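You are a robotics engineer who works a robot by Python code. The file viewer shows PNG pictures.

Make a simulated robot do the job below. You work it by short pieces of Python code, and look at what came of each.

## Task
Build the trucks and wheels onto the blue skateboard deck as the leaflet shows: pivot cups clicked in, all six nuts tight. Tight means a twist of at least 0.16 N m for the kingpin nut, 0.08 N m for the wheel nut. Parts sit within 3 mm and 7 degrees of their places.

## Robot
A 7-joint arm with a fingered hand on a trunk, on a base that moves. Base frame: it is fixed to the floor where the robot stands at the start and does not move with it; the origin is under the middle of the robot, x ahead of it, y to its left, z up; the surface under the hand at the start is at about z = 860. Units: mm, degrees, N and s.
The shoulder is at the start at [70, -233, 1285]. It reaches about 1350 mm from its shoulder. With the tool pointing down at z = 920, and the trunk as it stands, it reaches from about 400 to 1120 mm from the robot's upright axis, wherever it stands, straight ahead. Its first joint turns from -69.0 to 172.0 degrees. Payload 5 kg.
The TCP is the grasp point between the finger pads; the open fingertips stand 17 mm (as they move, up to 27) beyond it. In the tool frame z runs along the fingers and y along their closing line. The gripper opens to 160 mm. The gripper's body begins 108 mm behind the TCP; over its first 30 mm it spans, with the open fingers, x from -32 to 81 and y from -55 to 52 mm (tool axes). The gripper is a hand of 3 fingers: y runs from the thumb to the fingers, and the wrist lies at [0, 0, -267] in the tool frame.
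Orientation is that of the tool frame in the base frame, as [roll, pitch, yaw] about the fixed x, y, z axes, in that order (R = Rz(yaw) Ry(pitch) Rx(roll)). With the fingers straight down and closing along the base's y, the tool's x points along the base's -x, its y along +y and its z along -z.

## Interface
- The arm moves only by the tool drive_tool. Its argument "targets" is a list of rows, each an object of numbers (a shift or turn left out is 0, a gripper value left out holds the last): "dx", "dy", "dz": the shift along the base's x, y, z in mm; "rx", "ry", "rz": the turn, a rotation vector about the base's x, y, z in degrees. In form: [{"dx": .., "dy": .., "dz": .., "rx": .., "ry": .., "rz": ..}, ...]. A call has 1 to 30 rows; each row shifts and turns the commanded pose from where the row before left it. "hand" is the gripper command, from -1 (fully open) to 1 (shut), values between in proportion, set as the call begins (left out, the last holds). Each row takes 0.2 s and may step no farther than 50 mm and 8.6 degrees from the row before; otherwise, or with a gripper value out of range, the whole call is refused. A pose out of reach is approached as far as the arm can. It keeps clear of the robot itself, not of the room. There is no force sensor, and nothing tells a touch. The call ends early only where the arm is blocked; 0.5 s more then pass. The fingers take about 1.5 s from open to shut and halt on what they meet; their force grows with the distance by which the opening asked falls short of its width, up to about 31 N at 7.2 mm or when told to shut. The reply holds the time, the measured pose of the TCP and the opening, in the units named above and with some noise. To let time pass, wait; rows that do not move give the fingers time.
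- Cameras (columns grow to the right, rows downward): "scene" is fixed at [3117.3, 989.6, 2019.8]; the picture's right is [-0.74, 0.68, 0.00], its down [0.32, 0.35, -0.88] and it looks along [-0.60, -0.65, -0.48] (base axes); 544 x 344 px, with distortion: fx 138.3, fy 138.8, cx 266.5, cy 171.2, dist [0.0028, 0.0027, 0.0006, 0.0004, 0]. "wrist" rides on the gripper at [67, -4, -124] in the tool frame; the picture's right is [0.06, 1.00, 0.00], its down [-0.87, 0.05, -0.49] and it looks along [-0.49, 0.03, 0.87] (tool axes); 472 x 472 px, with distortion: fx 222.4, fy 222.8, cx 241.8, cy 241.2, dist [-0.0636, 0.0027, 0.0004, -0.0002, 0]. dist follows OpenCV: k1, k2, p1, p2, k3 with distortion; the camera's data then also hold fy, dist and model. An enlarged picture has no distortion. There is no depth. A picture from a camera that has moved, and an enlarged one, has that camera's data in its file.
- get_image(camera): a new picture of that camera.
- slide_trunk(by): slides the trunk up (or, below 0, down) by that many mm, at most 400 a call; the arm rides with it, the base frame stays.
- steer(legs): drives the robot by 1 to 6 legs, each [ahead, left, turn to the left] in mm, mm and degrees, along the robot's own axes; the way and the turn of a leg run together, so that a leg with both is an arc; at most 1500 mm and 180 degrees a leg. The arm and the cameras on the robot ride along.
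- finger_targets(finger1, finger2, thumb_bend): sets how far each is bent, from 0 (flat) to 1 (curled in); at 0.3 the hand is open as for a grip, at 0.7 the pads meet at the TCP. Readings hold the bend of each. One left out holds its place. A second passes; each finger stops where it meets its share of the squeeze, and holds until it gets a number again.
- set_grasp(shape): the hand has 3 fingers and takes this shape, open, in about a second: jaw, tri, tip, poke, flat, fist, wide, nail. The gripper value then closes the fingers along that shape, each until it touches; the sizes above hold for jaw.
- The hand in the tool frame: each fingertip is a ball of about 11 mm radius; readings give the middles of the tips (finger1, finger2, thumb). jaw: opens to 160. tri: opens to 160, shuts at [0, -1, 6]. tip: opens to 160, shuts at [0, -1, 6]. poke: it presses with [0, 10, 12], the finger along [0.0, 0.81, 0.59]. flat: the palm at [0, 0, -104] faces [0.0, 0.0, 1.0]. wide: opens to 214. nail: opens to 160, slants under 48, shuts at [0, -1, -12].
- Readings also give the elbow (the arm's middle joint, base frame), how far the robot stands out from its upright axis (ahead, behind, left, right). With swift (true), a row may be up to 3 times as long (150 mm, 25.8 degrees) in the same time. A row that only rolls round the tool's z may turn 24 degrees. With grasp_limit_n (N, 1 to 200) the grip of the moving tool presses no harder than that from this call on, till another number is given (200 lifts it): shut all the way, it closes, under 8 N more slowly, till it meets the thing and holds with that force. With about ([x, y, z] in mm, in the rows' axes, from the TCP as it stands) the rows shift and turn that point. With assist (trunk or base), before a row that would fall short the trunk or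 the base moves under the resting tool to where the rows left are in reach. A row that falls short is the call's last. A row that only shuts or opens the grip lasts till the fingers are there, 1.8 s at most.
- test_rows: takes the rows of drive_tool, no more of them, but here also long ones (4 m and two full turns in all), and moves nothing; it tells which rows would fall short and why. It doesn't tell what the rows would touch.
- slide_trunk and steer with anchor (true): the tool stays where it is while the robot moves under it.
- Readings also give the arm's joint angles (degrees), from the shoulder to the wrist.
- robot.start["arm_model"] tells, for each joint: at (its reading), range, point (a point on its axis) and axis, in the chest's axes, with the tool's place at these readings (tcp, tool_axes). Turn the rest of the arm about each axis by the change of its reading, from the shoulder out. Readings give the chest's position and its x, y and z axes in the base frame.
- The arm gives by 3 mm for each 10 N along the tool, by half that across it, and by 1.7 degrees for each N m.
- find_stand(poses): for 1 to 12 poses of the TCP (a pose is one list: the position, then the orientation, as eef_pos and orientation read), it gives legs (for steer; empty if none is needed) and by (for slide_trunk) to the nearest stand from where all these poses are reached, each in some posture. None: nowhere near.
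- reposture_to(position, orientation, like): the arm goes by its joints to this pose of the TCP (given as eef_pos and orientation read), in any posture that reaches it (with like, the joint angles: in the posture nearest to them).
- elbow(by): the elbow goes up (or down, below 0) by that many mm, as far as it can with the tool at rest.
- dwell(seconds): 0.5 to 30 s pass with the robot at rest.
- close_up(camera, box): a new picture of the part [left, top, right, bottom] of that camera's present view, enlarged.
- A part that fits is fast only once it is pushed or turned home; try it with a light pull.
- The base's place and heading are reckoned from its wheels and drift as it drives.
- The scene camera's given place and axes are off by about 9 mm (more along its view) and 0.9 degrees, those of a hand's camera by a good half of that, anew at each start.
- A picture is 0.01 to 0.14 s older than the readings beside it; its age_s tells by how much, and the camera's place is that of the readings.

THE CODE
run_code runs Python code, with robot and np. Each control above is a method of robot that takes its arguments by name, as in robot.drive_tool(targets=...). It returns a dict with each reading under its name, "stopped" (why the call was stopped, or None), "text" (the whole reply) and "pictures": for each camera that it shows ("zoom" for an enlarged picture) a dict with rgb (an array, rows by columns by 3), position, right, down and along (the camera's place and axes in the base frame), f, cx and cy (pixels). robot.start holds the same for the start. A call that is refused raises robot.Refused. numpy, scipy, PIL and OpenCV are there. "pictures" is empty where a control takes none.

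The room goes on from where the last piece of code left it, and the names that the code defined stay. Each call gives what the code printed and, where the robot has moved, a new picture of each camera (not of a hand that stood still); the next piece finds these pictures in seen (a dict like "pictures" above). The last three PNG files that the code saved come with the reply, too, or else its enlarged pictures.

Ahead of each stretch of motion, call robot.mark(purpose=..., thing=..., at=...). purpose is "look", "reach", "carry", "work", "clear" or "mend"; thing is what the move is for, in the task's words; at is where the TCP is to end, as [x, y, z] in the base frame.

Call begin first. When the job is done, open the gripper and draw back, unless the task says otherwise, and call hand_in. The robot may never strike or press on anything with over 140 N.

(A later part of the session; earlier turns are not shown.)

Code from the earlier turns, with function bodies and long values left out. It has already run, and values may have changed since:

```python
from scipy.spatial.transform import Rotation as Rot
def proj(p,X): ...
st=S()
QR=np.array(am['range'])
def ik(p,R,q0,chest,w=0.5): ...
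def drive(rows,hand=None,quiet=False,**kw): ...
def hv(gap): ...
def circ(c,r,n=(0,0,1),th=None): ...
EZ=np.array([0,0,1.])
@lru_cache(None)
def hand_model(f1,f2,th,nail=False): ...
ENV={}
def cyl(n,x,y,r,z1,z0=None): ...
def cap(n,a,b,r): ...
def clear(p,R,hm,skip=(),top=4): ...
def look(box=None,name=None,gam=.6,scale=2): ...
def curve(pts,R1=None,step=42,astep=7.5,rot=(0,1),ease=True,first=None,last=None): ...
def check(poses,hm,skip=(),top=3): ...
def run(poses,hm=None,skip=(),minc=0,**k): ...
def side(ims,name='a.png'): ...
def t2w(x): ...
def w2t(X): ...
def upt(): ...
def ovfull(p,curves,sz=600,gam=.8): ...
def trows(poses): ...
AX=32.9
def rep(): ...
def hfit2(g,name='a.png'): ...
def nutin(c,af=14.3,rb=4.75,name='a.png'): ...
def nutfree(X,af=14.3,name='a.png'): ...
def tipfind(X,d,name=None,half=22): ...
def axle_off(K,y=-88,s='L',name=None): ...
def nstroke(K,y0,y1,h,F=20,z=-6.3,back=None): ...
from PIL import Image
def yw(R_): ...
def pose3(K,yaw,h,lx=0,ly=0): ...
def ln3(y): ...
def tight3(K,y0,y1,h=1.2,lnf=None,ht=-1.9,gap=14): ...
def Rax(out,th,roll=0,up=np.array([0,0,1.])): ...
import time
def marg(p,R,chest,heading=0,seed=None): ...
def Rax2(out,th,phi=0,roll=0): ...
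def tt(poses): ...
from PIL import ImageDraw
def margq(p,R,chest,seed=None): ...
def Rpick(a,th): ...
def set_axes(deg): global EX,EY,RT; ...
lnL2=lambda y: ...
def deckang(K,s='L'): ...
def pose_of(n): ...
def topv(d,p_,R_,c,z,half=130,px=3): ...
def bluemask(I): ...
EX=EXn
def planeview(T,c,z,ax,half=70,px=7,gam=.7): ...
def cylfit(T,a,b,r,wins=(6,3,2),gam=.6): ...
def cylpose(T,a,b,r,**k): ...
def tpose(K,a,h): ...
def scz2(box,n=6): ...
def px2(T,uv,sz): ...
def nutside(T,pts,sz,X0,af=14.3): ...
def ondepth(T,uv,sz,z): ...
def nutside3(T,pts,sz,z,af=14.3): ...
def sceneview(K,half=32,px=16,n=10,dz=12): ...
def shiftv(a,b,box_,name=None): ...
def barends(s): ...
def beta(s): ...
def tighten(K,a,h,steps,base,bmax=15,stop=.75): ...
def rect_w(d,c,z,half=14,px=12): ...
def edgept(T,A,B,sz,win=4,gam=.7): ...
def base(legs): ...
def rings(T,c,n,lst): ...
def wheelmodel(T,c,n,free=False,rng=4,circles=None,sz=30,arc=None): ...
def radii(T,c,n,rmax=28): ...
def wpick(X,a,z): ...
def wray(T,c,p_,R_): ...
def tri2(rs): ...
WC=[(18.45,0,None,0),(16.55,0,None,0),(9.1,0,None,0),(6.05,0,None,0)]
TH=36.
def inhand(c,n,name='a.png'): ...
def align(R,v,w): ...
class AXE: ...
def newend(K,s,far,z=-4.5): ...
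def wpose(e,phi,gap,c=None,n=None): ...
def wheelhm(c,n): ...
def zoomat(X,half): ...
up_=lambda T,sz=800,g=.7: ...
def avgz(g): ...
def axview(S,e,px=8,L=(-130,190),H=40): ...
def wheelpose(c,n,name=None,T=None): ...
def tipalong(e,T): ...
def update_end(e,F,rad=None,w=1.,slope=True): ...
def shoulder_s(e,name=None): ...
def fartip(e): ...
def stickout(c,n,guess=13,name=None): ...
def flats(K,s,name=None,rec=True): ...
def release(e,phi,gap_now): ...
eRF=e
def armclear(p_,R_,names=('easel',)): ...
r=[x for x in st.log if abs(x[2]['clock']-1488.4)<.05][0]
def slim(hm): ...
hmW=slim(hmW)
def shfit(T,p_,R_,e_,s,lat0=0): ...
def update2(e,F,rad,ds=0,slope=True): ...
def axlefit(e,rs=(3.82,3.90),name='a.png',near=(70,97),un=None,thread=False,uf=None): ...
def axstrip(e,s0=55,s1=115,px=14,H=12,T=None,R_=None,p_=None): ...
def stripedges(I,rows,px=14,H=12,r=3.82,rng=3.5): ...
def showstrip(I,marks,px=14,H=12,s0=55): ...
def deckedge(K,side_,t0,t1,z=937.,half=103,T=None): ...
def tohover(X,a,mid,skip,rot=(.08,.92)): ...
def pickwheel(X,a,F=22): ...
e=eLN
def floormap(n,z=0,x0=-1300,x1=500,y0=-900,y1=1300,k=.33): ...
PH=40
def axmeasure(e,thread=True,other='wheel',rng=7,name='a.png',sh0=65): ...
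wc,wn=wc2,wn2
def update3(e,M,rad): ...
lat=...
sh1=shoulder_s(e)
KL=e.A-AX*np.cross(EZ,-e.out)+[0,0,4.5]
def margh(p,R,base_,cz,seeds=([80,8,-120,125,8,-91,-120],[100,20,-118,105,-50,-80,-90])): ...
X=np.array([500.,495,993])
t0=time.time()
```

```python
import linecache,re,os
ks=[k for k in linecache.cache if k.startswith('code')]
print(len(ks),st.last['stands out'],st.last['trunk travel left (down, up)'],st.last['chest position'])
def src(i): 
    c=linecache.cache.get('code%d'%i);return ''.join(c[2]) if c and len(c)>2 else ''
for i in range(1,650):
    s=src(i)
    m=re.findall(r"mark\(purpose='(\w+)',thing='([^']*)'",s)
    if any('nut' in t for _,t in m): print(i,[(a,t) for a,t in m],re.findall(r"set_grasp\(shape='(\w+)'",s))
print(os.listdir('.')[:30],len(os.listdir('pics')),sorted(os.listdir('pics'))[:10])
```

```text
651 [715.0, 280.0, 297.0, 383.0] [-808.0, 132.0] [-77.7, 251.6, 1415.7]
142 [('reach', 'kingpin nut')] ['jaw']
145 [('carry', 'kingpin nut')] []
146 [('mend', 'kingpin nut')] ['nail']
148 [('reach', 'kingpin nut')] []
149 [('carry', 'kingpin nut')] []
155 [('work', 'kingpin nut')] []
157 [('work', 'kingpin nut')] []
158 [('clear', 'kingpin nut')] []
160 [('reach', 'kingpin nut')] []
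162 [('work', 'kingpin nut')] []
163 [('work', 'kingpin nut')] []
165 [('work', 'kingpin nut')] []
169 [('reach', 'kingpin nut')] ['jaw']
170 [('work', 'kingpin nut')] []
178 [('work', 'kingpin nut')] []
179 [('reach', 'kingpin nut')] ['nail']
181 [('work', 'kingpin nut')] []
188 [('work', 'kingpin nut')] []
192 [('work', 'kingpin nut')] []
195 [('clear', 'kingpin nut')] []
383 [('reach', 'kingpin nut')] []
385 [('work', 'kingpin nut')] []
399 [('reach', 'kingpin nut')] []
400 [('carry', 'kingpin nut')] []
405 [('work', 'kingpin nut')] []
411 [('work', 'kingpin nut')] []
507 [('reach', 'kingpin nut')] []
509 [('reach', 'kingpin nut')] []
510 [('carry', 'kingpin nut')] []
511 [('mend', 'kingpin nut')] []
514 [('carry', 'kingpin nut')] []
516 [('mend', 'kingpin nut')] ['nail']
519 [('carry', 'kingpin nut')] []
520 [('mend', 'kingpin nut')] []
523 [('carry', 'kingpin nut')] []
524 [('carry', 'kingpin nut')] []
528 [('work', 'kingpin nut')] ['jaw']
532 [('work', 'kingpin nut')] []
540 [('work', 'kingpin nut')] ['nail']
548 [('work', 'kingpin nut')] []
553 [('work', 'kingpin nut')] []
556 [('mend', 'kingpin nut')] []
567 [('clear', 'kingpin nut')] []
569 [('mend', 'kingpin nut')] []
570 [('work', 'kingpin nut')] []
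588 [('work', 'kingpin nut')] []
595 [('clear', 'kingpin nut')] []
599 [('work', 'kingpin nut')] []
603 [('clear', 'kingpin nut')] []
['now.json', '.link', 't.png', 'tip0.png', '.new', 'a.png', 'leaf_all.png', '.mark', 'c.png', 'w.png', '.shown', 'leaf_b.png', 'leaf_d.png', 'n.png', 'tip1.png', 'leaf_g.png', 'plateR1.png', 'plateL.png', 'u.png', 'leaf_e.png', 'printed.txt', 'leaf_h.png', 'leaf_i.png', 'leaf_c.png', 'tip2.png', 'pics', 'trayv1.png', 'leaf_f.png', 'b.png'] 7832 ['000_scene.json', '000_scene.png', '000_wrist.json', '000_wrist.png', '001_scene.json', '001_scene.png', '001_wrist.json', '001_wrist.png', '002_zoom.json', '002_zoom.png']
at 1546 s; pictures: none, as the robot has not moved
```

View /workdir/runs/start0/leaf_all.png

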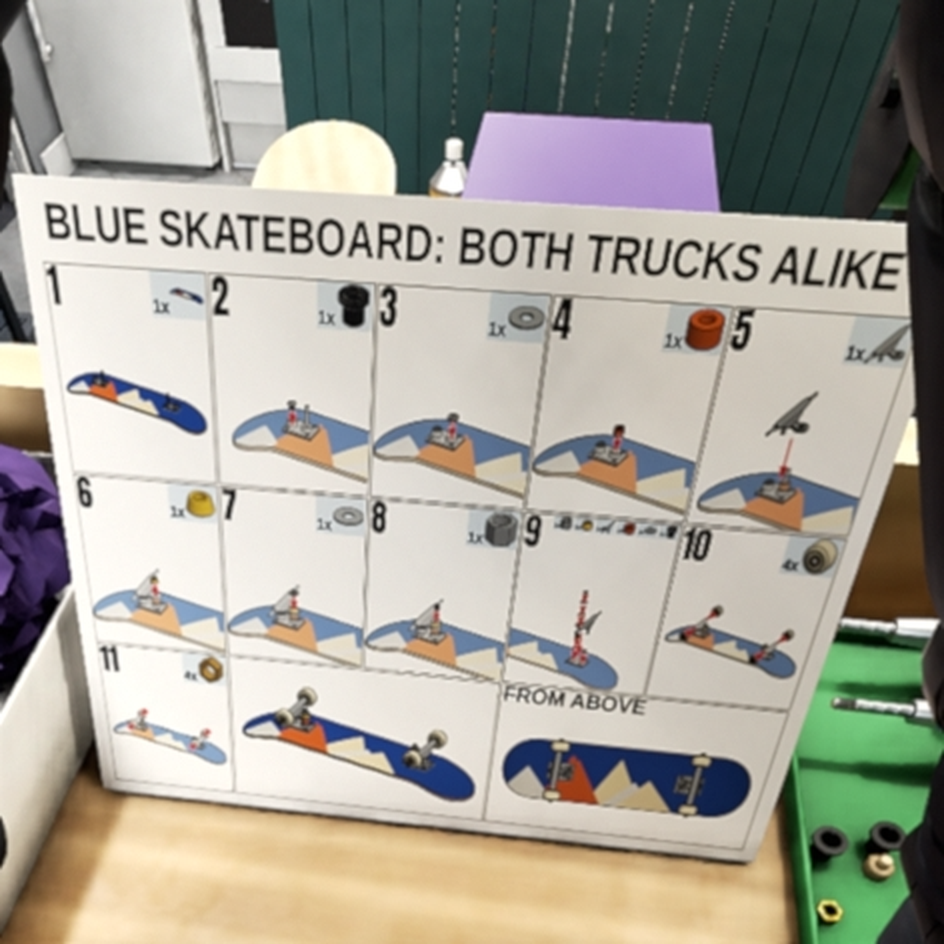

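```python
bs=[]
for l in st.log:
    b=l[2].get('robot x, y, heading')
    if b is not None and (not bs or np.abs(np.array(b)-bs[-1]).max()>15): bs.append(np.array(b))
print([b.tolist() for b in bs])
eRN=AXE();eRN.out=-eRF.out;eRN.A=eRF.A+1.5*eRN.out;eRN.s='R';eRN.far=False
X=np.array([847.5,17,898.5])
for by in(-140,-190,-240,-290):
    ch=np.array([-77.7,by,1415.7]);print(by,[(ph,margq(*wpose(eRN,ph,24),ch),margq(*wpose(eRN,ph,-46),ch)) for ph in(30,40,50)],[(a,margq(*wpick(X,a,888),ch)) for a in (60,80)])
print([(a,clear(*wpick(X,a,888),hmW,['wheelA','floor','bench'],1)[0][:2]) for a in range(-60,131,10)])
p=robot.close_up(camera='scene',box=[300,110,400,190])['pictures']['zoom'];im=Image.fromarray((255*(p['rgb']/255.)**.6).astype(np.uint8));im.resize((im.size[0]*2,im.size[1]*2),Image.BICUBIC).save('a.png')
```

```text
[[-2.9, 251.2, 0.2], [130.4, 251.2, -0.6], [-85.0, 252.3, -0.0]]
-140 [(30, None, None), (40, (12, -98), (16, -94)), (50, (12, -73), (16, -62))] [(60, (36, -15)), (80, (35, -32))]
-190 [(30, None, None), (40, (11, -101), (20, -98)), (50, (13, -77), (20, -68))] [(60, (36, -14)), (80, (35, -31))]
-240 [(30, None, None), (40, (11, -103), (19, -100)), (50, (13, -80), (22, -73))] [(60, (33, -14)), (80, (30, -30))]
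-290 [(30, (8, -122), None), (40, (12, -104), (20, -102)), (50, (14, -82), (22, -78))] [(60, (28, -14)), (80, (25, -30))]
[(-60, (-9.2, 'peg2')), (-50, (-6.1, 'peg2')), (-40, (-0.4, 'peg2')), (-30, (6.1, 'peg2')), (-20, (4.9, 'toolbar')), (-10, (-1.3, 'toolbar')), (0, (-4.7, 'toolbar')), (10, (-4.3, 'toolbar')), (20, (-0.6, 'toolbar')), (30, (-0.6, 'peg1')), (40, (0.4, 'peg1')), (50, (3.4, 'peg1')), (60, (7.9, 'peg1')), (70, (13.1, 'peg1')), (80, (18.5, 'peg1')), (90, (13.1, 'wnutC')), (100, (6.8, 'wnutC')), (110, (2.0, 'peg2')), (120, (-1.3, 'peg2')), (130, (-2.0, 'peg2'))]
at 1546 s; pictures: a.png
```

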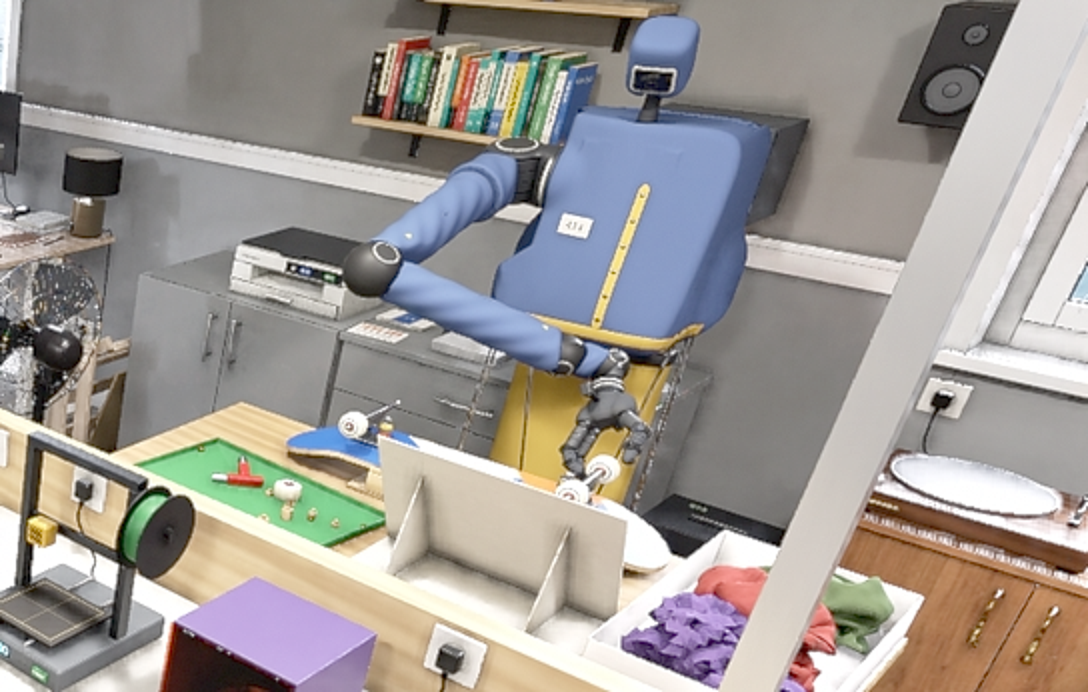

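```python
X=np.array([847.5,17,898.5]);Rw=Rpick(78,TH)
robot.mark(purpose='clear',thing='wheel',at=list(map(float,st.p-st.R.apply([0,0,50]))))
p1=st.p-st.R.apply([0,0,45])
ps=curve([p1,p1+[10,-15,50],[590,470,1110],[690,470,1120]],Rw,step=46,astep=8.2,rot=(.18,1),first=12,last=14)
print(len(ps),check(ps,slim(hand_model((44,6),(44,6),(45,5))),['haxleL','hmidL','wheelLN']),trows(ps))
run(ps,slim(hand_model((44,6),(44,6),(45,5))),['haxleL','hmidL','wheelLN'],minc=5)
robot.mark(purpose='reach',thing='wheel',at=list(map(float,wpick(X,78,887)[0])))
r=base([[-18,-430,0]]);print(r['text'][:200])
```

```text
16 [(9.8, 'deck', 'f22', 0), (48.9, 'web2L', 'f12', 0), (50.3, 'web1L', 'f12', 0)] would fall short: row 11, 12, 13, 14, 15, 16 (row 11: the arm would meet the robot's body; short by 11.0 mm and 4.0 degrees; another posture of the arm reaches the last pose; with assist the robot looks for a place from which the rows are in reach)
fingertips at the last pose, as now bent (base frame): [[647.0, 467.0, 1106.0], [652.0, 492.0, 1123.0], [736.0, 460.0, 1115.0]]
clear [(9.8, 'deck', 'f22', 0), (48.9, 'web2L', 'f12', 0), (50.3, 'web1L', 'f12', 0)] 16
Traceback (most recent call last):
  File "code654", line 6, in <module>
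    run(ps,slim(hand_model((44,6),(44,6),(45,5))),['haxleL','hmidL','wheelLN'],minc=5)
    ~~~^^^^^^^^^^^^^^^^^^^^^^^^^^^^^^^^^^^^^^^^^^^^^^^^^^^^^^^^^^^^^^^^^^^^^^^^^^^^^^^
  File "code42", line 40, in run
    if not t.startswith('every row'): raise Exception(t)
                                      ^^^^^^^^^^^^^^^^^^
Exception: would fall short: row 11, 12, 13, 14, 15, 16 (row 11: the arm would meet the robot's body; short by 11.0 mm and 4.0 degrees; another posture of the arm reaches the last pose; with assist the robot looks for a place from which the rows are in reach)
fingertips at the last pose, as now bent (base frame): [[647.0, 467.0, 1106.0], [652.0, 492.0, 1123.0], [736.0, 460.0, 1115.0]]
at 1546 s; pictures: scene, wrist
```

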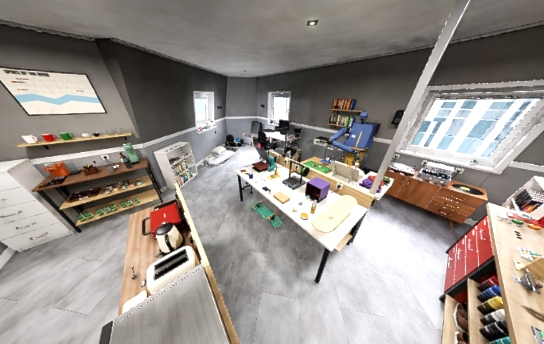

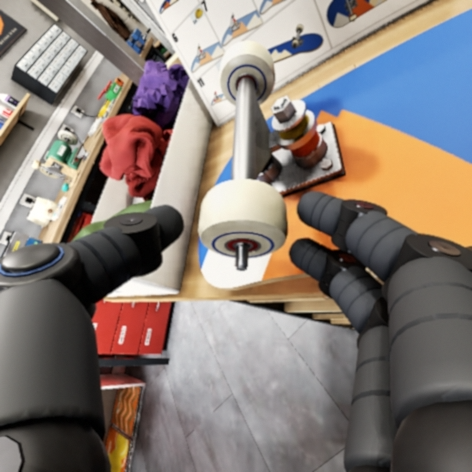

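```python
hmO44=slim(hand_model((44,6),(44,6),(45,5)))
for pts,rot in (([p1,p1+[15,-25,45],[610,410,1090],[760,400,1080]],(.18,1)),([p1,p1+[15,-30,45],[620,380,1090],[760,370,1080]],(.2,1)),([p1,p1+[15,-30,45],[620,350,1090],[740,330,1080]],(.2,1))):
    ps=curve(pts,Rw,step=46,astep=8.2,rot=rot,first=12,last=14)
    print(len(ps),check(ps,hmO44,['haxleL','hmidL']),trows(ps)[:130])
```

```text
16 [(5.0, 'wheelLN', 'f12', 0), (10.0, 'deck', 'f22', 0), (49.0, 'web2L', 'f12', 0)] would fall short: row 9, 10, 11, 12, 13, 14, 15, 16 (row 9: the arm would meet the robot's body; short by 18.0 mm and 6.0 degrees;
16 [(4.9, 'wheelLN', 'f12', 0), (10.2, 'deck', 'f22', 0), (49.0, 'web2L', 'f12', 0)] would fall short: row 9, 10, 11, 12, 13, 14, 15, 16 (row 9: the arm would meet the robot's body; short by 26.0 mm and 8.0 degrees;
16 [(4.9, 'wheelLN', 'f12', 0), (10.2, 'deck', 'f22', 0), (49.0, 'web2L', 'f12', 0)] would fall short: row 8, 9, 10, 11, 12, 13, 14, 15, 16 (row 8: the arm would meet the robot's body; short by 3.0 mm and 1.0 degree
at 1546 s; pictures: scene, wrist
```

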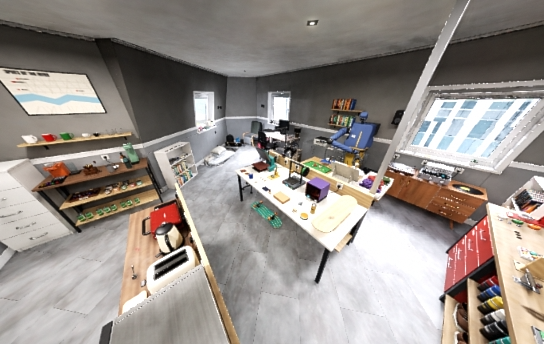

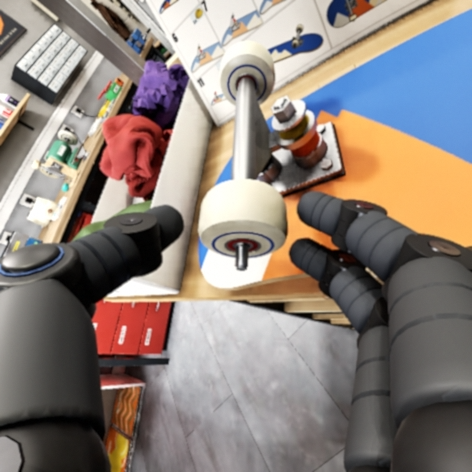

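```python
print(Rw.as_matrix().round(2),st.last['joint angles'],np.degrees((Rw*st.R.inv()).magnitude()))
ch=np.array(st.last['chest position'])
for pts,rot in (([p1,p1+[15,-15,45],[600,480,1085],[780,450,1085]],(.55,1.6)),([p1,p1+[15,-15,45],[600,470,1085],[780,440,1085]],(.35,1.3)),([p1,p1+[15,-15,45],[600,470,1085],[800,440,1085]],(.4,1))):
    ps=curve(pts,Rw,step=46,astep=8.2,rot=rot,first=12,last=14)
    print(len(ps),check(ps,hmO44,['haxleL','hmidL']),trows(ps)[:130])
```

```text
[[-0.17 -0.98  0.12]
 [-0.79  0.21  0.57]
 [-0.59  0.   -0.81]] [78.2, 8.4, -119.6, 124.5, 7.5, -90.9, -120.7] 104.1926487229458
12 [(5.2, 'wheelLN', 'f12', 0), (10.0, 'deck', 'f22', 0), (22.4, 'wheelLF', 'f22', 8)] would fall short: row 11, 12 (row 11: the arm would meet the robot's body; short by 21.0 mm and 5.0 degrees; another posture of th
14 [(5.1, 'wheelLN', 'f12', 0), (9.8, 'deck', 'f22', 0), (30.7, 'wheelLF', 'f22', 10)] would fall short: row 10, 11, 12, 13, 14 (row 10: the arm would meet the robot's body; short by 14.0 mm and 4.0 degrees; another p
18 [(5.2, 'wheelLN', 'f12', 0), (9.9, 'deck', 'f22', 0), (35.4, 'wheelLF', 'f22', 12)] would fall short: row 11, 12, 13, 14, 15, 16, 17, 18 (row 11: the arm would meet the robot's body; short by 16.0 mm and 7.0 degree
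at 1546 s; pictures: scene, wrist
```

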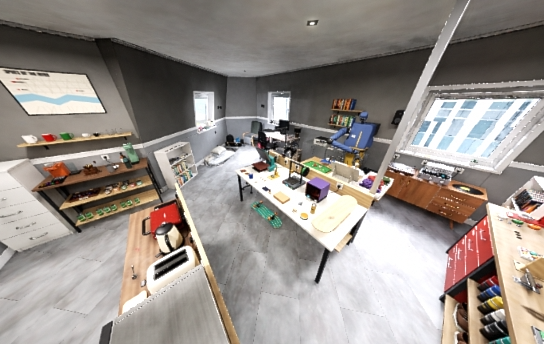

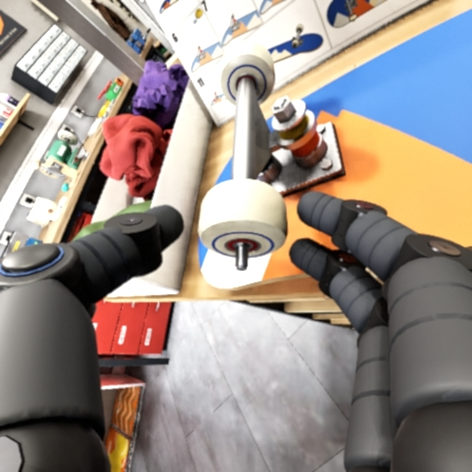

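```python
SHF=np.array([18,430,0.])
for a in (60,78,95):
  Pw=wpick(X+SHF,a,930)
  for mid,rot in (([[620,470,1085],[780,450,1040]],(.15,.9)),([[620,470,1085],[780,450,1040]],(.5,1)),([[600,400,1085],[760,380,1040]],(.15,.9)),([[600,470,1150],[780,450,1080]],(.1,.6))):
    ps=curve([p1,p1+[15,-15,45]]+mid+[Pw[0]],Pw[1],step=46,astep=8.2,rot=rot,first=12,last=14)
    print(a,len(ps),trows(ps)[:150].replace('\n',' '))
```

```text
60 19 would fall short: row 12, 13, 14, 15, 16, 17, 18, 19 (row 12: the arm would meet the robot's body; short by 20.0 mm and 5.0 degrees; another posture o
60 21 every row is in reach fingertips at the last pose, as now bent (base frame): [[823.0, 455.0, 921.0], [835.0, 477.0, 938.0], [905.0, 421.0, 930.0]]
60 20 would fall short: row 12, 13, 14, 15, 16, 17, 18, 19, 20 (row 12: the arm would meet the robot's body; short by 24.0 mm and 6.0 degrees; another postu
60 23 would fall short: row 16, 18, 19, 20, 21, 22, 23 (row 16: the arm would meet the robot's body; short by 7.0 mm and 2.0 degrees; another posture of the
78 18 would fall short: row 9, 10, 11, 12, 13, 14, 15, 16, 17, 18 (row 9: the arm would meet the robot's body; short by 18.0 mm and 5.0 degrees; another pos
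78 20 every row is in reach fingertips at the last pose, as now bent (base frame): [[821.0, 441.0, 921.0], [826.0, 465.0, 938.0], [910.0, 434.0, 930.0]]
78 19 would fall short: row 8, 9, 10, 11, 12, 13, 14, 15, 16, 17 (row 8: the arm would meet the robot's body; short by 6.0 mm and 2.0 degrees; another postu
78 22 would fall short: row 11, 12, 13, 14, 15, 16, 17, 18, 19, 20, 21, 22 (row 11: the arm would meet the robot's body; short by 19.0 mm and 7.0 degrees; a
95 18 would fall short: row 8, 9, 10, 11, 12, 13, 14, 15, 16 (row 8: the arm would meet the robot's body; short by 32.0 mm and 7.0 degrees; another posture 
95 20 every row is in reach fingertips at the last pose, as now bent (base frame): [[824.0, 428.0, 921.0], [821.0, 453.0, 937.0], [911.0, 447.0, 930.0]]
95 18 would fall short: row 7, 8, 9, 10, 11, 12, 13, 14, 15, 16 (row 7: the arm would meet the robot's body; short by 21.0 mm and 5.0 degrees; another postu
95 21 would fall short: row 7, 8, 9, 10, 11, 12, 13, 14, 15, 16, 17, 18 (row 7: the arm would meet the robot's body; short by 10.0 mm and 3.0 degrees; anoth
at 1546 s; pictures: scene, wrist
```

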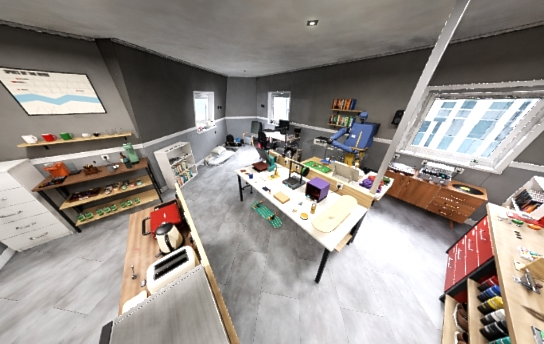

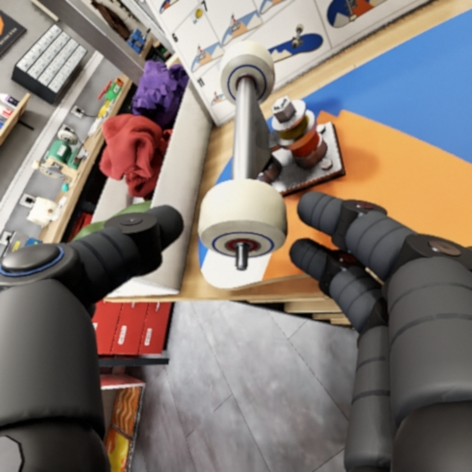

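```python
robot.mark(purpose='clear',thing='wheel',at=[560,478,1085])
ps=curve([p1,p1+[15,-12,45],[560,478,1085]],st.R,step=46,first=12,last=14)
run(ps,hmO44,['haxleL','hmidL'],minc=4)
robot.mark(purpose='reach',thing='wheel',at=list(map(float,wpick(X,78,887)[0])))
r=base([[-18,-430,0]]);print(r['text'][:160])
Pw=wpick(X,78,925)
for rot in((.3,1),(.4,1),(.2,.95)):
    ps=curve([[690,40,1075],[790,25,1030],Pw[0]+[0,0,16],Pw[0]],Pw[1],step=46,astep=8.2,rot=rot,first=12,last=8);print(len(ps),check(ps,hmW,['floor']),trows(ps)[:120])
```

```text
clear [(5.3, 'wheelLN', 'f12', 0), (9.9, 'deck', 'f22', 0), (48.3, 'hbodyL', 'f22', 5)] 6
t 1547.4 cmd [ 560.  478. 1085.] meas-cmd [ 0.68 -3.59  1.53] rot [ 0.32  0.04 -0.13] gap 65.2 q [67, 17, -100, 127, 14, -89, -149] 
base [-85.0, 252.2, -0.0] -> [-90.3, 135.8, -0.3] stopped in leg 1: the robot was blocked (the scanner: something stands in the base's way); the commanded pose is now the measured one cmd [ 553.24  362.53 1085.  ] meas-cmd [ 1.59 -2.7   0.79] [ 0.25  0.17 -0.13] t 1553.1
clock: 1553.1
eef_pos: [556.1, 360.0, 1085.7]
orientation: [-125.1, -37.7, -43.6]
finger_gap: 65.2
shape: jaw
bend: [0.54, 0.53, 0.54]
fingertips: [[14.7, 42.7,
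20 [(7.5, 'wheelRF', 'f22', 12), (15.3, 'wheelA', 'f12', 19), (24.1, 'hbodyR', 'f22', 8)] every row is in reach
fingertips at the last pose, as now bent (base frame): [[804.0, 12.0, 916.0], [809.0, 36.0, 933.0]
21 [(6.6, 'wheelRF', 'f22', 12), (15.3, 'wheelA', 'f12', 20), (24.7, 'hbodyR', 'f22', 7)] every row is in reach
fingertips at the last pose, as now bent (base frame): [[805.0, 12.0, 916.0], [809.0, 36.0, 933.0]
20 [(10.8, 'wheelRF', 'f22', 13), (15.3, 'wheelA', 'f12', 19), (27.2, 'hbodyR', 'f22', 9)] every row is in reach
fingertips at the last pose, as now bent (base frame): [[804.0, 12.0, 916.0], [809.0, 36.0, 933.0]
at 1553 s; pictures: scene, wrist
```

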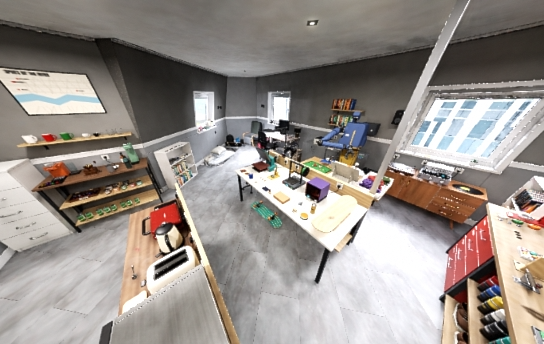

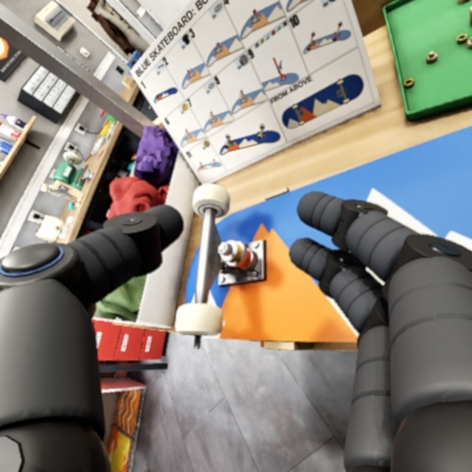

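```python
print(st.last['text'])
p=robot.close_up(camera='scene',box=[305,128,365,175])['pictures']['zoom'];im=Image.fromarray((255*(p['rgb']/255.)**.6).astype(np.uint8));im=im.resize((im.size[0]*3,im.size[1]*3),Image.BICUBIC)
dr=ImageDraw.Draw(im)
for z,col in((700,(255,0,0)),(800,(0,255,0))):
    for x in(-400,):
        P=np.array([[x,y,z] for y in range(-1200,601,200)]);uv=proj(p,P)*3+1
        for u,y in zip(uv,P[:,1]): dr.ellipse([u[0]-3,u[1]-3,u[0]+3,u[1]+3],fill=col);dr.text((u[0]+4,u[1]),str(y),fill=col)
im.save('a.png');Sz=p
for bx in(-80,-40,0):
  for by in(-190,-300,-420):
    ch=np.array([bx+7,by,1415.7]);print(bx,by,[(ph,margq(*wpose(eRN,ph,24),ch),margq(*wpose(eRN,ph,-46),ch)) for ph in(40,50,60)])
```

```text
clock: 1553.1
eef_pos: [556.1, 360.0, 1085.7]
orientation: [-125.1, -37.7, -43.6]
finger_gap: 65.2
shape: jaw
bend: [0.54, 0.53, 0.54]
fingertips: [[14.7, 42.7, 6.3], [-14.7, 43.7, 6.3], [0.5, -45.1, 5.0]]
joint angles: [67.1, 17.1, -99.5, 127.3, 14.0, -89.0, -149.1]
elbow: [482.0, -225.4, 1194.4]
trunk travel left (down, up): [-807.0, 133.0]
robot x, y, heading: [-90.3, 135.8, -0.3]
stands out: [675.0, 280.0, 281.0, 451.0]
chest position: [-84.6, 136.8, 1416.3]
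chest axes: [[1.0, -0.0058, -0.0042], [0.0059, 1.0, 0.0021], [0.0042, -0.0021, 1.0]]
stopped in leg 1: the robot was blocked (the scanner: something stands in the base's way); the commanded pose is now the measured one
-80 -190 [(40, (11, -101), (19, -98)), (50, (12, -77), (20, -69)), (60, (11, -53), (20, -41))]
-80 -300 [(40, (12, -104), (19, -102)), (50, (14, -83), (21, -79)), (60, (14, -60), (17, -52))]
-80 -420 [(40, (9, -106), (11, -105)), (50, (9, -87), (11, -89)), (60, (6, -66), (8, -72))]
-40 -190 [(40, (6, -102), (14, -100)), (50, (7, -80), (16, -74)), (60, (6, -58), (14, -48))]
-40 -300 [(40, (7, -105), (15, -104)), (50, (9, -85), (18, -81)), (60, (9, -63), (17, -56))]
-40 -420 [(40, (8, -106), (10, -105)), (50, (7, -88), (10, -87)), (60, (6, -67), (7, -67))]
0 -190 [(40, (1, -102), (9, -101)), (50, (2, -82), (11, -78)), (60, (1, -61), (9, -54))]
0 -300 [(40, (3, -105), (10, -104)), (50, (5, -86), (13, -83)), (60, (5, -66), (13, -60))]
0 -420 [(40, (6, -106), (9, -106)), (50, (6, -88), (9, -87)), (60, (5, -68), (7, -66))]
at 1553 s; pictures: a.png
```

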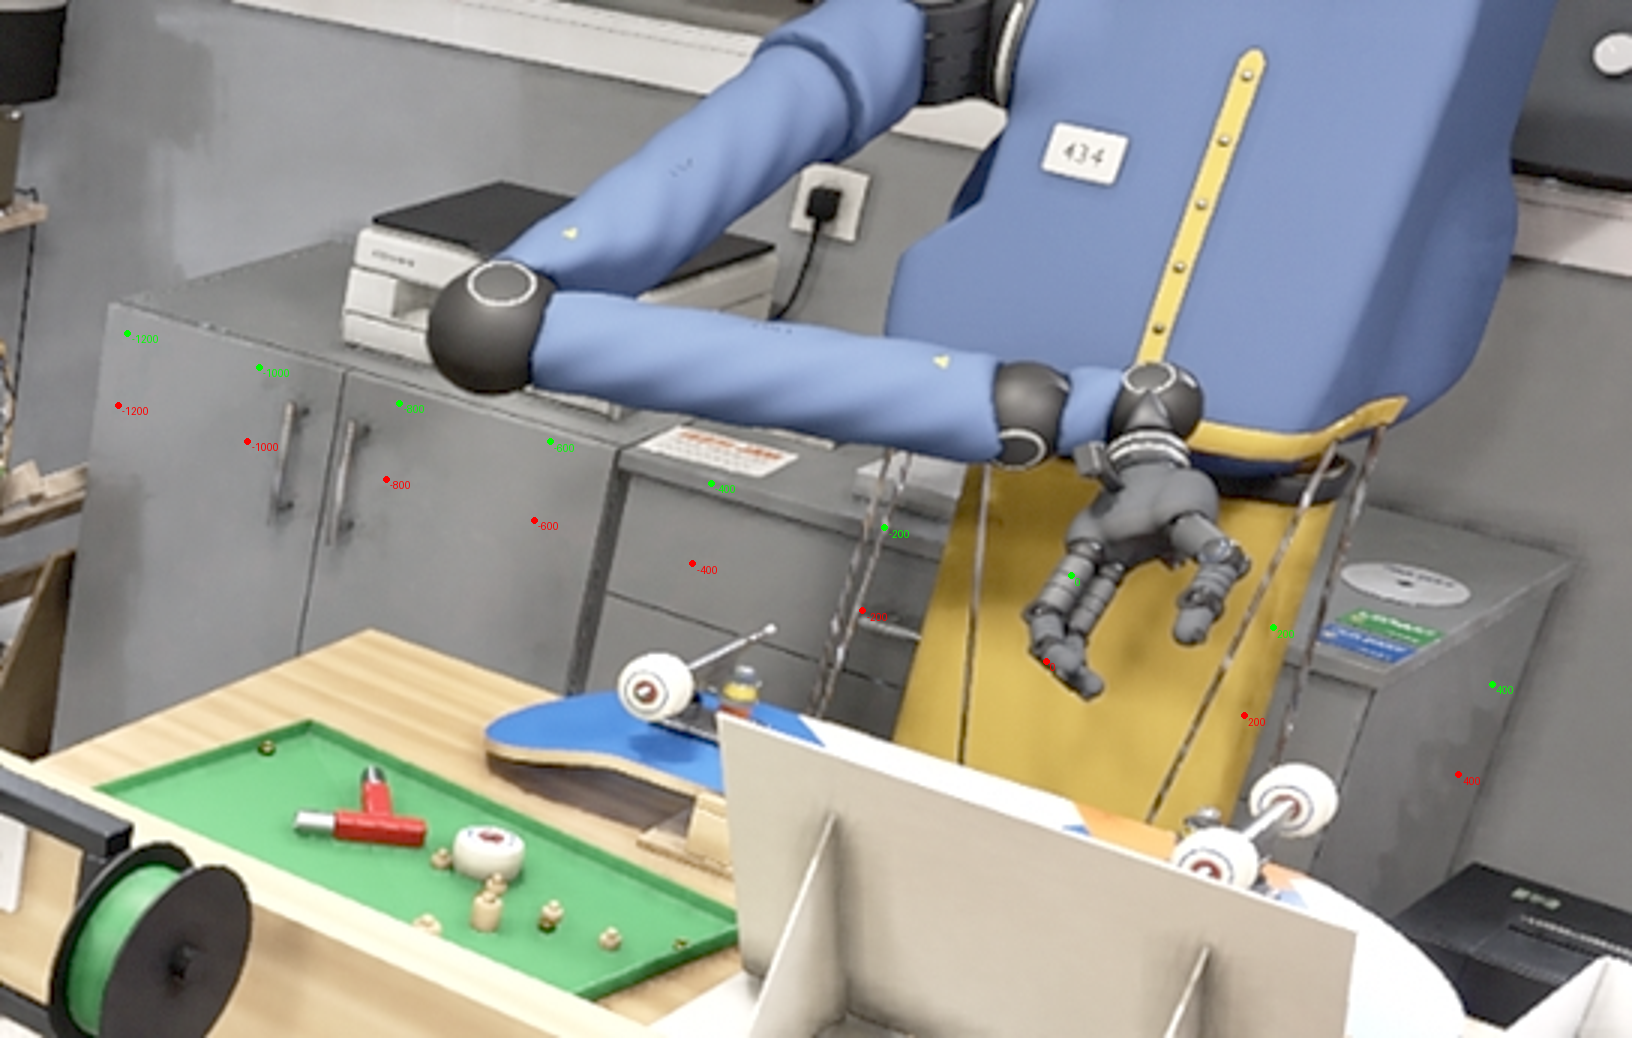

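```python
def shifted(ps,b): 
    c=np.array(st.last['robot x, y, heading'][:2]);d=np.r_[c-np.array(b[:2]),0];return [(p+d,R) for p,R in ps]
for b in ([-45,-190],[-45,-290]):
    for PH in(40,50):
        P1=wpose(eRN,PH,24);ps=shifted([(P1[0]+[10,-60,45],P1[1]),P1,wpose(eRN,PH,-47)],b)
        print(b,PH,P1[0],tt(ps)[:140].replace('\n',' '))
```

```text
[-45, -190] 40 [426.55  63.03 997.11] every row is in reach fingertips at the last pose, as now bent (base frame): [[465.0, 343.0, 975.0], [449.0, 360.0, 956.0], [461.0, 418.0, 1
[-45, -190] 50 [426.51  62.4  996.91] every row is in reach fingertips at the last pose, as now bent (base frame): [[465.0, 347.0, 969.0], [449.0, 367.0, 953.0], [461.0, 413.0, 1
[-45, -290] 40 [426.55  63.03 997.11] every row is in reach fingertips at the last pose, as now bent (base frame): [[465.0, 443.0, 975.0], [449.0, 460.0, 956.0], [461.0, 518.0, 1
[-45, -290] 50 [426.51  62.4  996.91] every row is in reach fingertips at the last pose, as now bent (base frame): [[465.0, 447.0, 969.0], [449.0, 467.0, 953.0], [461.0, 513.0, 1
at 1553 s; pictures: scene, wrist
```

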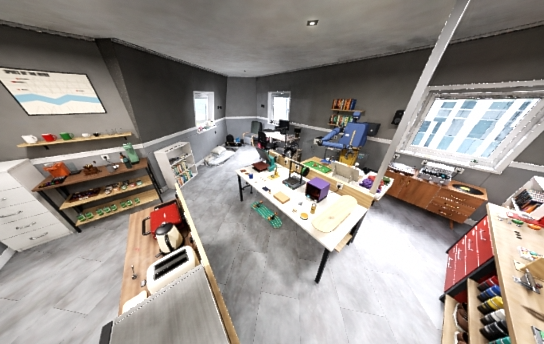

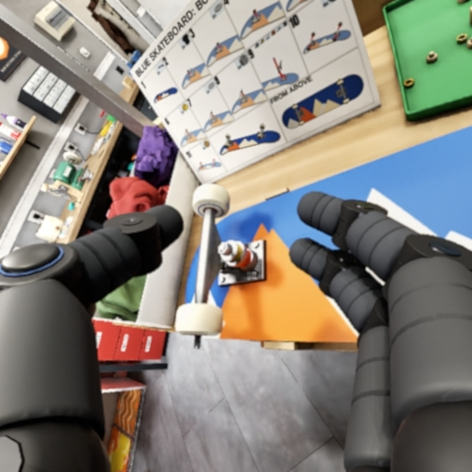

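```python
robot.mark(purpose='reach',thing='wheel',at=list(map(float,wpick(X,78,887)[0])))
r=base([[45,-40,0],[-2,-295,0]]);print(r['text'][-160:])
Pw=wpick(X,78,925)
for rot in((.3,1),(.2,.95),(.1,.9)):
    ps=curve([[700,15,1075],[795,15,1030],Pw[0]+[0,0,16],Pw[0]],Pw[1],step=46,astep=8.2,rot=rot,first=12,last=8);print(len(ps),check(ps,hmW,['floor']),trows(ps)[:120])
```

```text
base [-90.3, 135.8, -0.3] -> [-48.4, -195.6, -0.6]  cmd [ 593.64   28.55 1085.  ] meas-cmd [ 2.04 -2.25  2.05] [ 0.29  0.08 -0.13] t 1556.0
ds out: [674.0, 280.0, 284.0, 448.0]
chest position: [-43.9, -197.9, 1416.3]
chest axes: [[1.0, -0.0059, -0.0041], [0.0059, 1.0, 0.0009], [0.0041, -0.001, 1.0]]
17 [(15.3, 'wheelA', 'f12', 16), (34.3, 'wheelRF', 'f22', 3), (41.7, 'bench', 'f12', 16)] every row is in reach
fingertips at the last pose, as now bent (base frame): [[805.0, 10.0, 917.0], [809.0, 35.0, 933.0]
17 [(15.3, 'wheelA', 'f12', 16), (27.0, 'wheelRF', 'f22', 5), (41.7, 'bench', 'f12', 16)] every row is in reach
fingertips at the last pose, as now bent (base frame): [[805.0, 10.0, 916.0], [809.0, 35.0, 933.0]
17 [(15.3, 'wheelA', 'f12', 16), (21.9, 'wheelRF', 'f22', 6), (40.8, 'haxleR', 'f22', 8)] would fall short: row 7, 8, 9, 10, 11, 12, 13, 14, 15 (row 7: the arm would meet the robot's body; short by 6.0 mm and 2
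at 1556 s; pictures: scene, wrist
```

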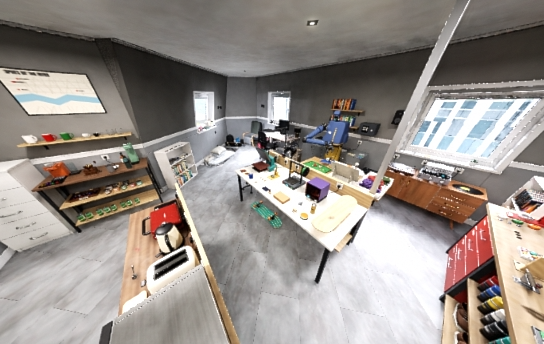

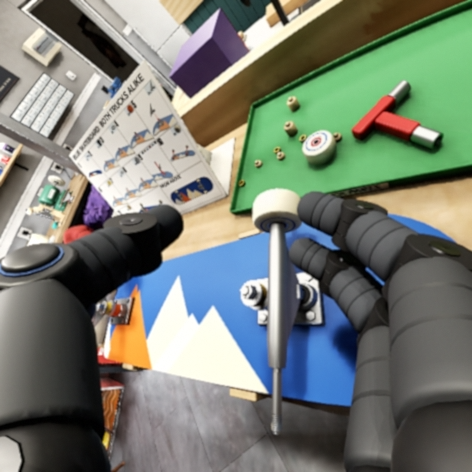

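```python
e=eRN;T=zoomat(e.A+e.out*30,110);ovfull(T,[proj(T,np.array([w2t(e.A+e.out*s) for s in(111.5,65,0,-65,-111.5)]))]+[proj(T,circ(w2t(e.A+e.out*s),r_,st.R.inv().apply(e.out))) for s,r_ in((111.5,3),(65,7),(-65,18.45),(-71,27))],900,.7).save('a.png')
```

```text
at 1556 s; pictures: a.png
```

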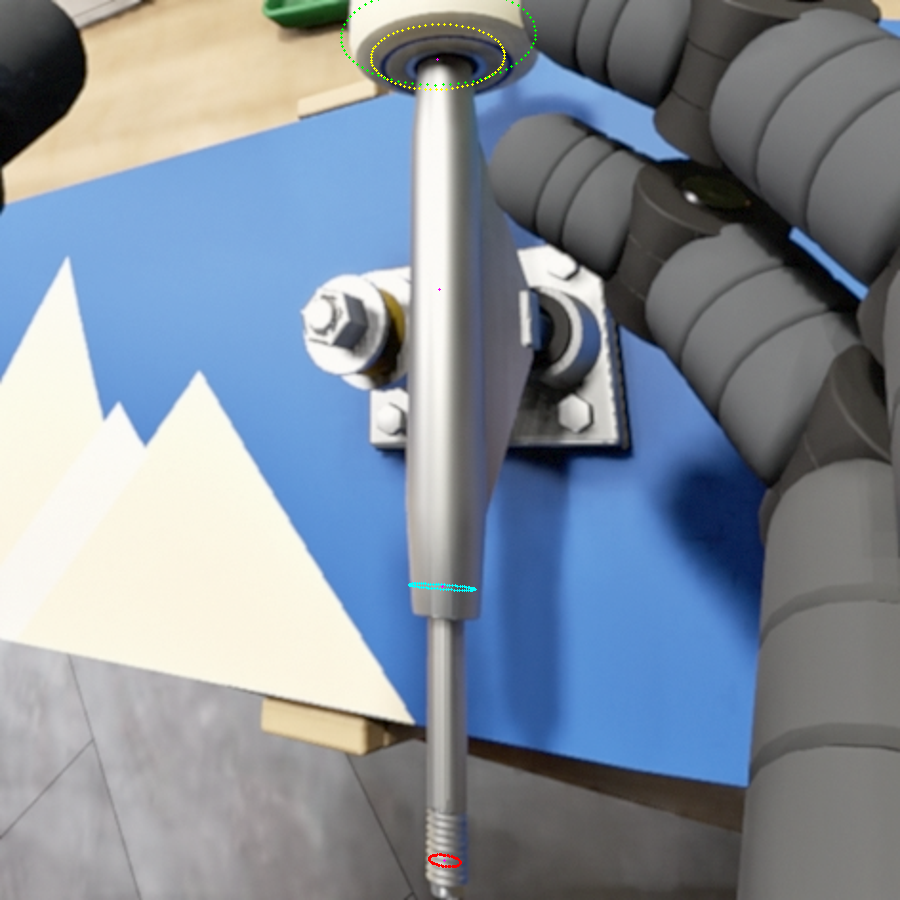

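```python
e=eRN;sh=shoulder_s(e);print(sh)
dS=e.out*6.5;I,lat=axstrip(e,80,112);m=stripedges(I,(30,300));print(m,lat)
dS=dS+lat*m[0];print(dS)
e.A=e.A+dS;eRF.A=eRF.A+dS+1.5*e.out;KR=e.A+AX*np.cross(EZ,-e.out)+[0,0,4.5];print(KR);flats(KR,'R','b.png')
X=np.array([847.5,17,898.5])+dS*[1,1,0]
X2=tohover(X,78,[[700,15,1075],[790,15,1030]],[],rot=(.3,1))
```

```text
65.37
(np.float64(0.65), np.float64(3.86)) [-0.05 -0.88 -0.48]
[-6.52 -0.25 -0.26]
[583.08  88.52 996.32]
R flats 44.1 31 1556.0
clear [(15.3, 'wheelA', 'th2', 16), (34.1, 'wheelRF', 'f22', 5), (37.2, 'wallN', 'f12', 16)] 18
t 1562.4 cmd [839.78  13.52 929.79] meas-cmd [ 2.61 -2.64  2.03] rot [ 0.03  0.02 -0.02] gap 69.0 q [57, 9, -53, 71, -72, -22, -40] 
wheel [843.5   13.79 898.2 ] 0.34 on z [843.42  13.42 898.5 ] [[14.7, 45.0, 6.0], [-15.2, 44.4, 6.9], [0.2, -46.7, 5.1]]
at 1562 s; pictures: scene, wrist, b.png, a.png
```

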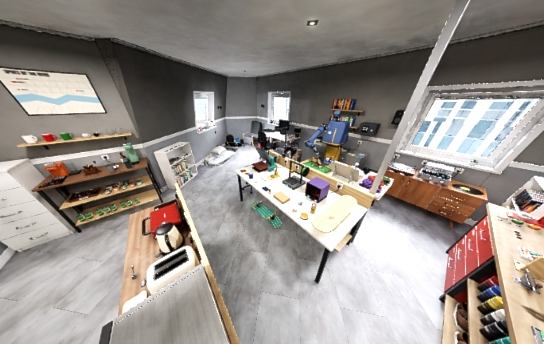

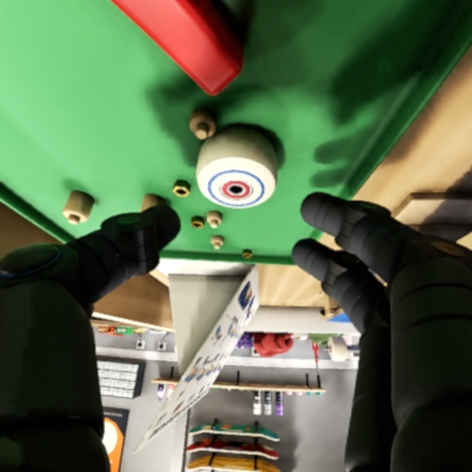

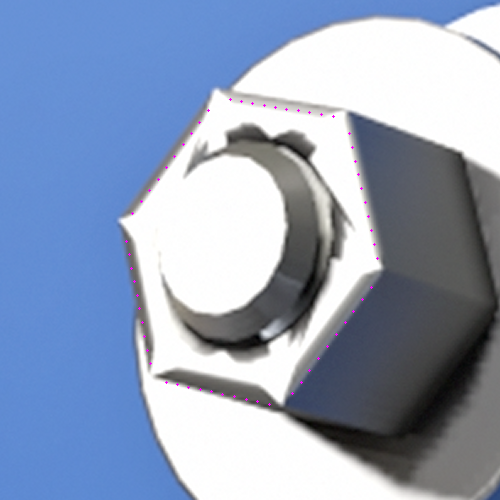

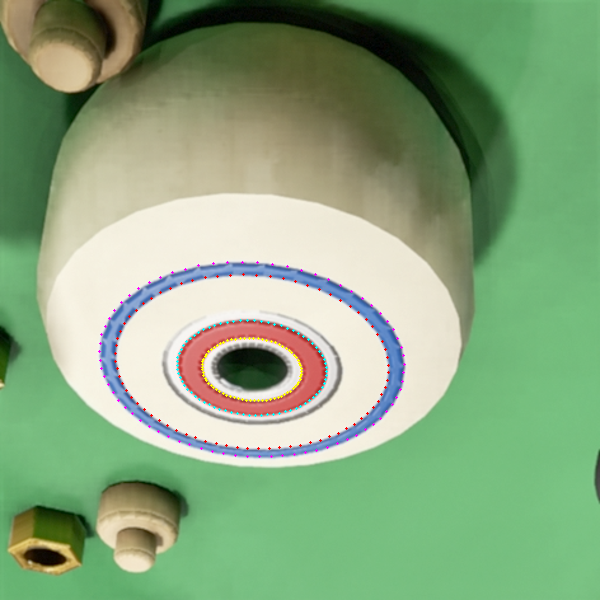

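```python
ims=[]
for nme in('wnutC','wnutD','peg2'):
    c=np.r_[ENV[nme][1]+[-5,-6],873];T=zoomat(c,24);ims.append(ovfull(T,[],560,.7))
    globals()['T_'+nme]=(T,st.p.copy(),st.R)
side(ims,'b.png')
cyl('wheelA',X2[0],X2[1],27,901)
wc,wn=pickwheel(np.r_[X2[:2],898.3],78);del ENV['wheelA'];hmWW=slim(wheelhm(wc,wn))
```

```text
clear [(12.3, 'peg1', 'th2', 4), (16.7, 'wallN', 'f11', 4), (21.7, 'peg2', 'th2', 4)] 6
t 1563.9 cmd [842.3   10.56 891.59] meas-cmd [ 2.66 -4.05  2.05] rot [-0.13  0.1   0.  ] gap 68.9 q [56, 9, -54, 69, -69, -22, -44] 
[[14.7, 37.6, 6.9], [-15.2, 33.4, 6.8], [0.3, -38.4, 4.4]] 1565.4
[[15.0, 24.7, 5.1], [-15.0, 16.0, 1.7], [-0.2, -22.6, 1.5]]
wheel: rings [-7.64  1.21 -1.06] sides [-7.83  1.15 -0.94] axis [-0.58  0.02 -0.81] 1.42 1.06
at 1566 s; pictures: scene, wrist, b.png, a.png
```

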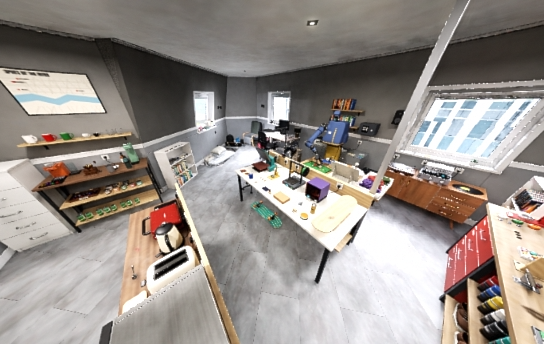

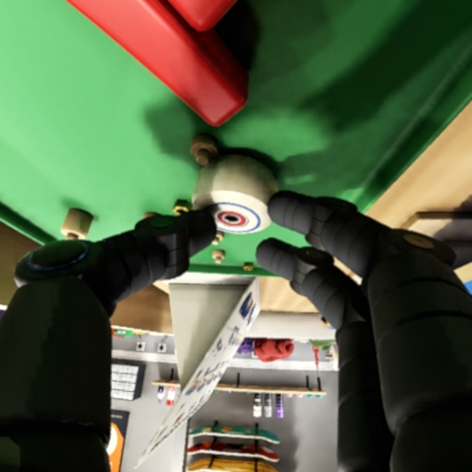

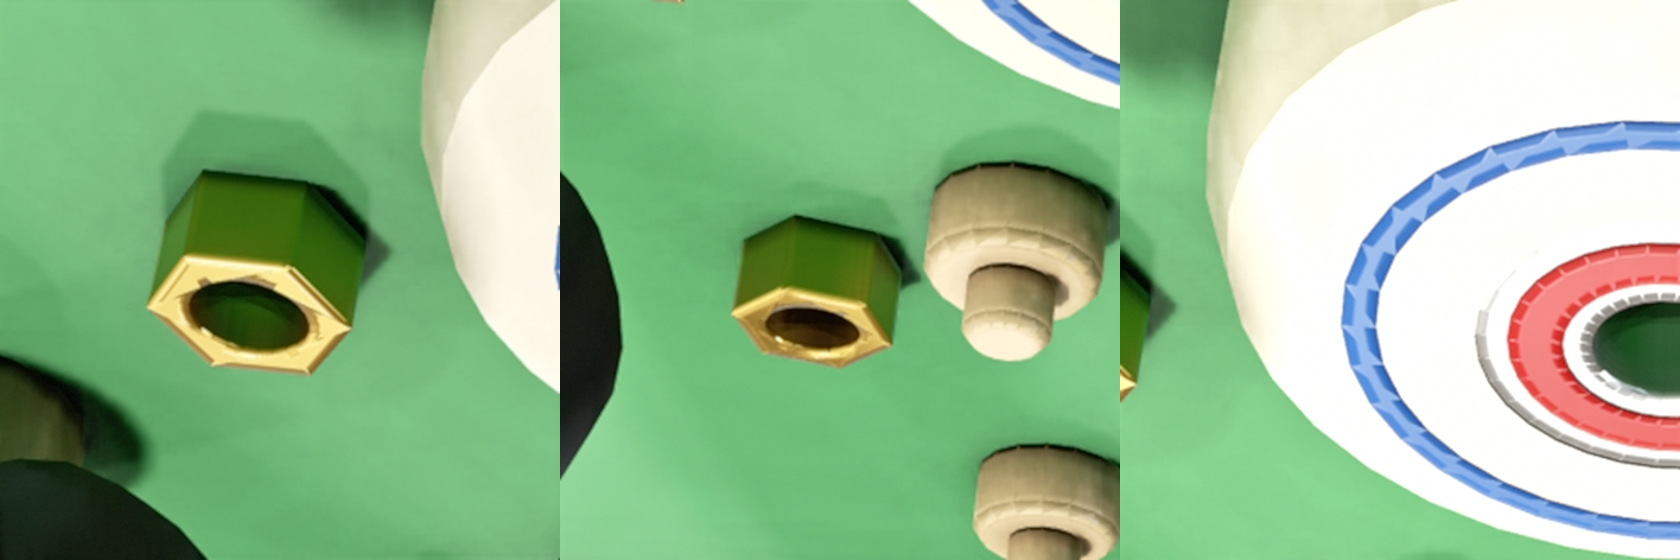

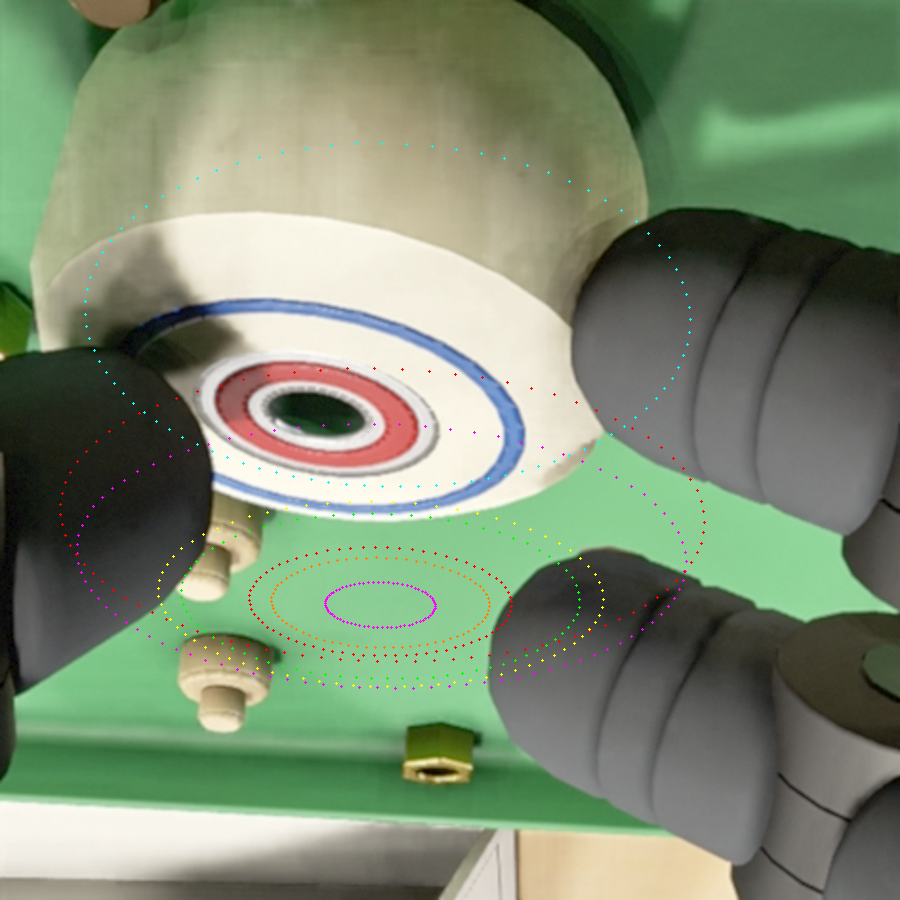

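```python
look();print(st.last['fingertips'],st.last['bend'],st.last['clock'])
Xw=np.r_[X2[:2],898.3];T=zoomat(Xw-[0,0,10],60)
g=wheelmodel(T,w2t(Xw),upt(),circles=WC,rng=7);g=wheelmodel(T,g['c'],g['n'],circles=WC,rng=1,free=True);g=wheelmodel(T,g['c'],g['n'],circles=WC,rng=.3,free=True)
print(t2w(g['c']),st.R.apply(g['n']),g['res']);ovfull(T,g['curves'],800,.7).save('a.png')
print([t2w(np.array(t)).round(1) for t in st.last['fingertips']])
print([ (l[2]['clock'],l[2]['fingertips']) for l in st.log[-4:]])
```

```text
[[15.0, 24.7, 5.1], [-15.0, 16.0, 1.7], [-0.2, -22.6, 1.5]] [0.63, 0.69, 0.62] 1566.3
[847.7   12.01 900.79] [ 0.07 -0.    1.  ] 0.7427595901742591
[array([816.2,   6.8, 898.6]), array([829.4,  26.7, 919. ]), array([864.6,   6.9, 910.5])]
[(1562.4, [[14.7, 45.0, 6.0], [-15.2, 44.4, 6.9], [0.2, -46.7, 5.1]]), (1563.9, [[14.7, 45.0, 6.0], [-15.2, 44.4, 6.9], [0.2, -46.7, 5.1]]), (1565.4, [[14.7, 37.6, 6.9], [-15.2, 33.4, 6.8], [0.3, -38.4, 4.4]]), (1566.3, [[15.0, 24.7, 5.1], [-15.0, 16.0, 1.7], [-0.2, -22.6, 1.5]])]
at 1566 s; pictures: a.png
```

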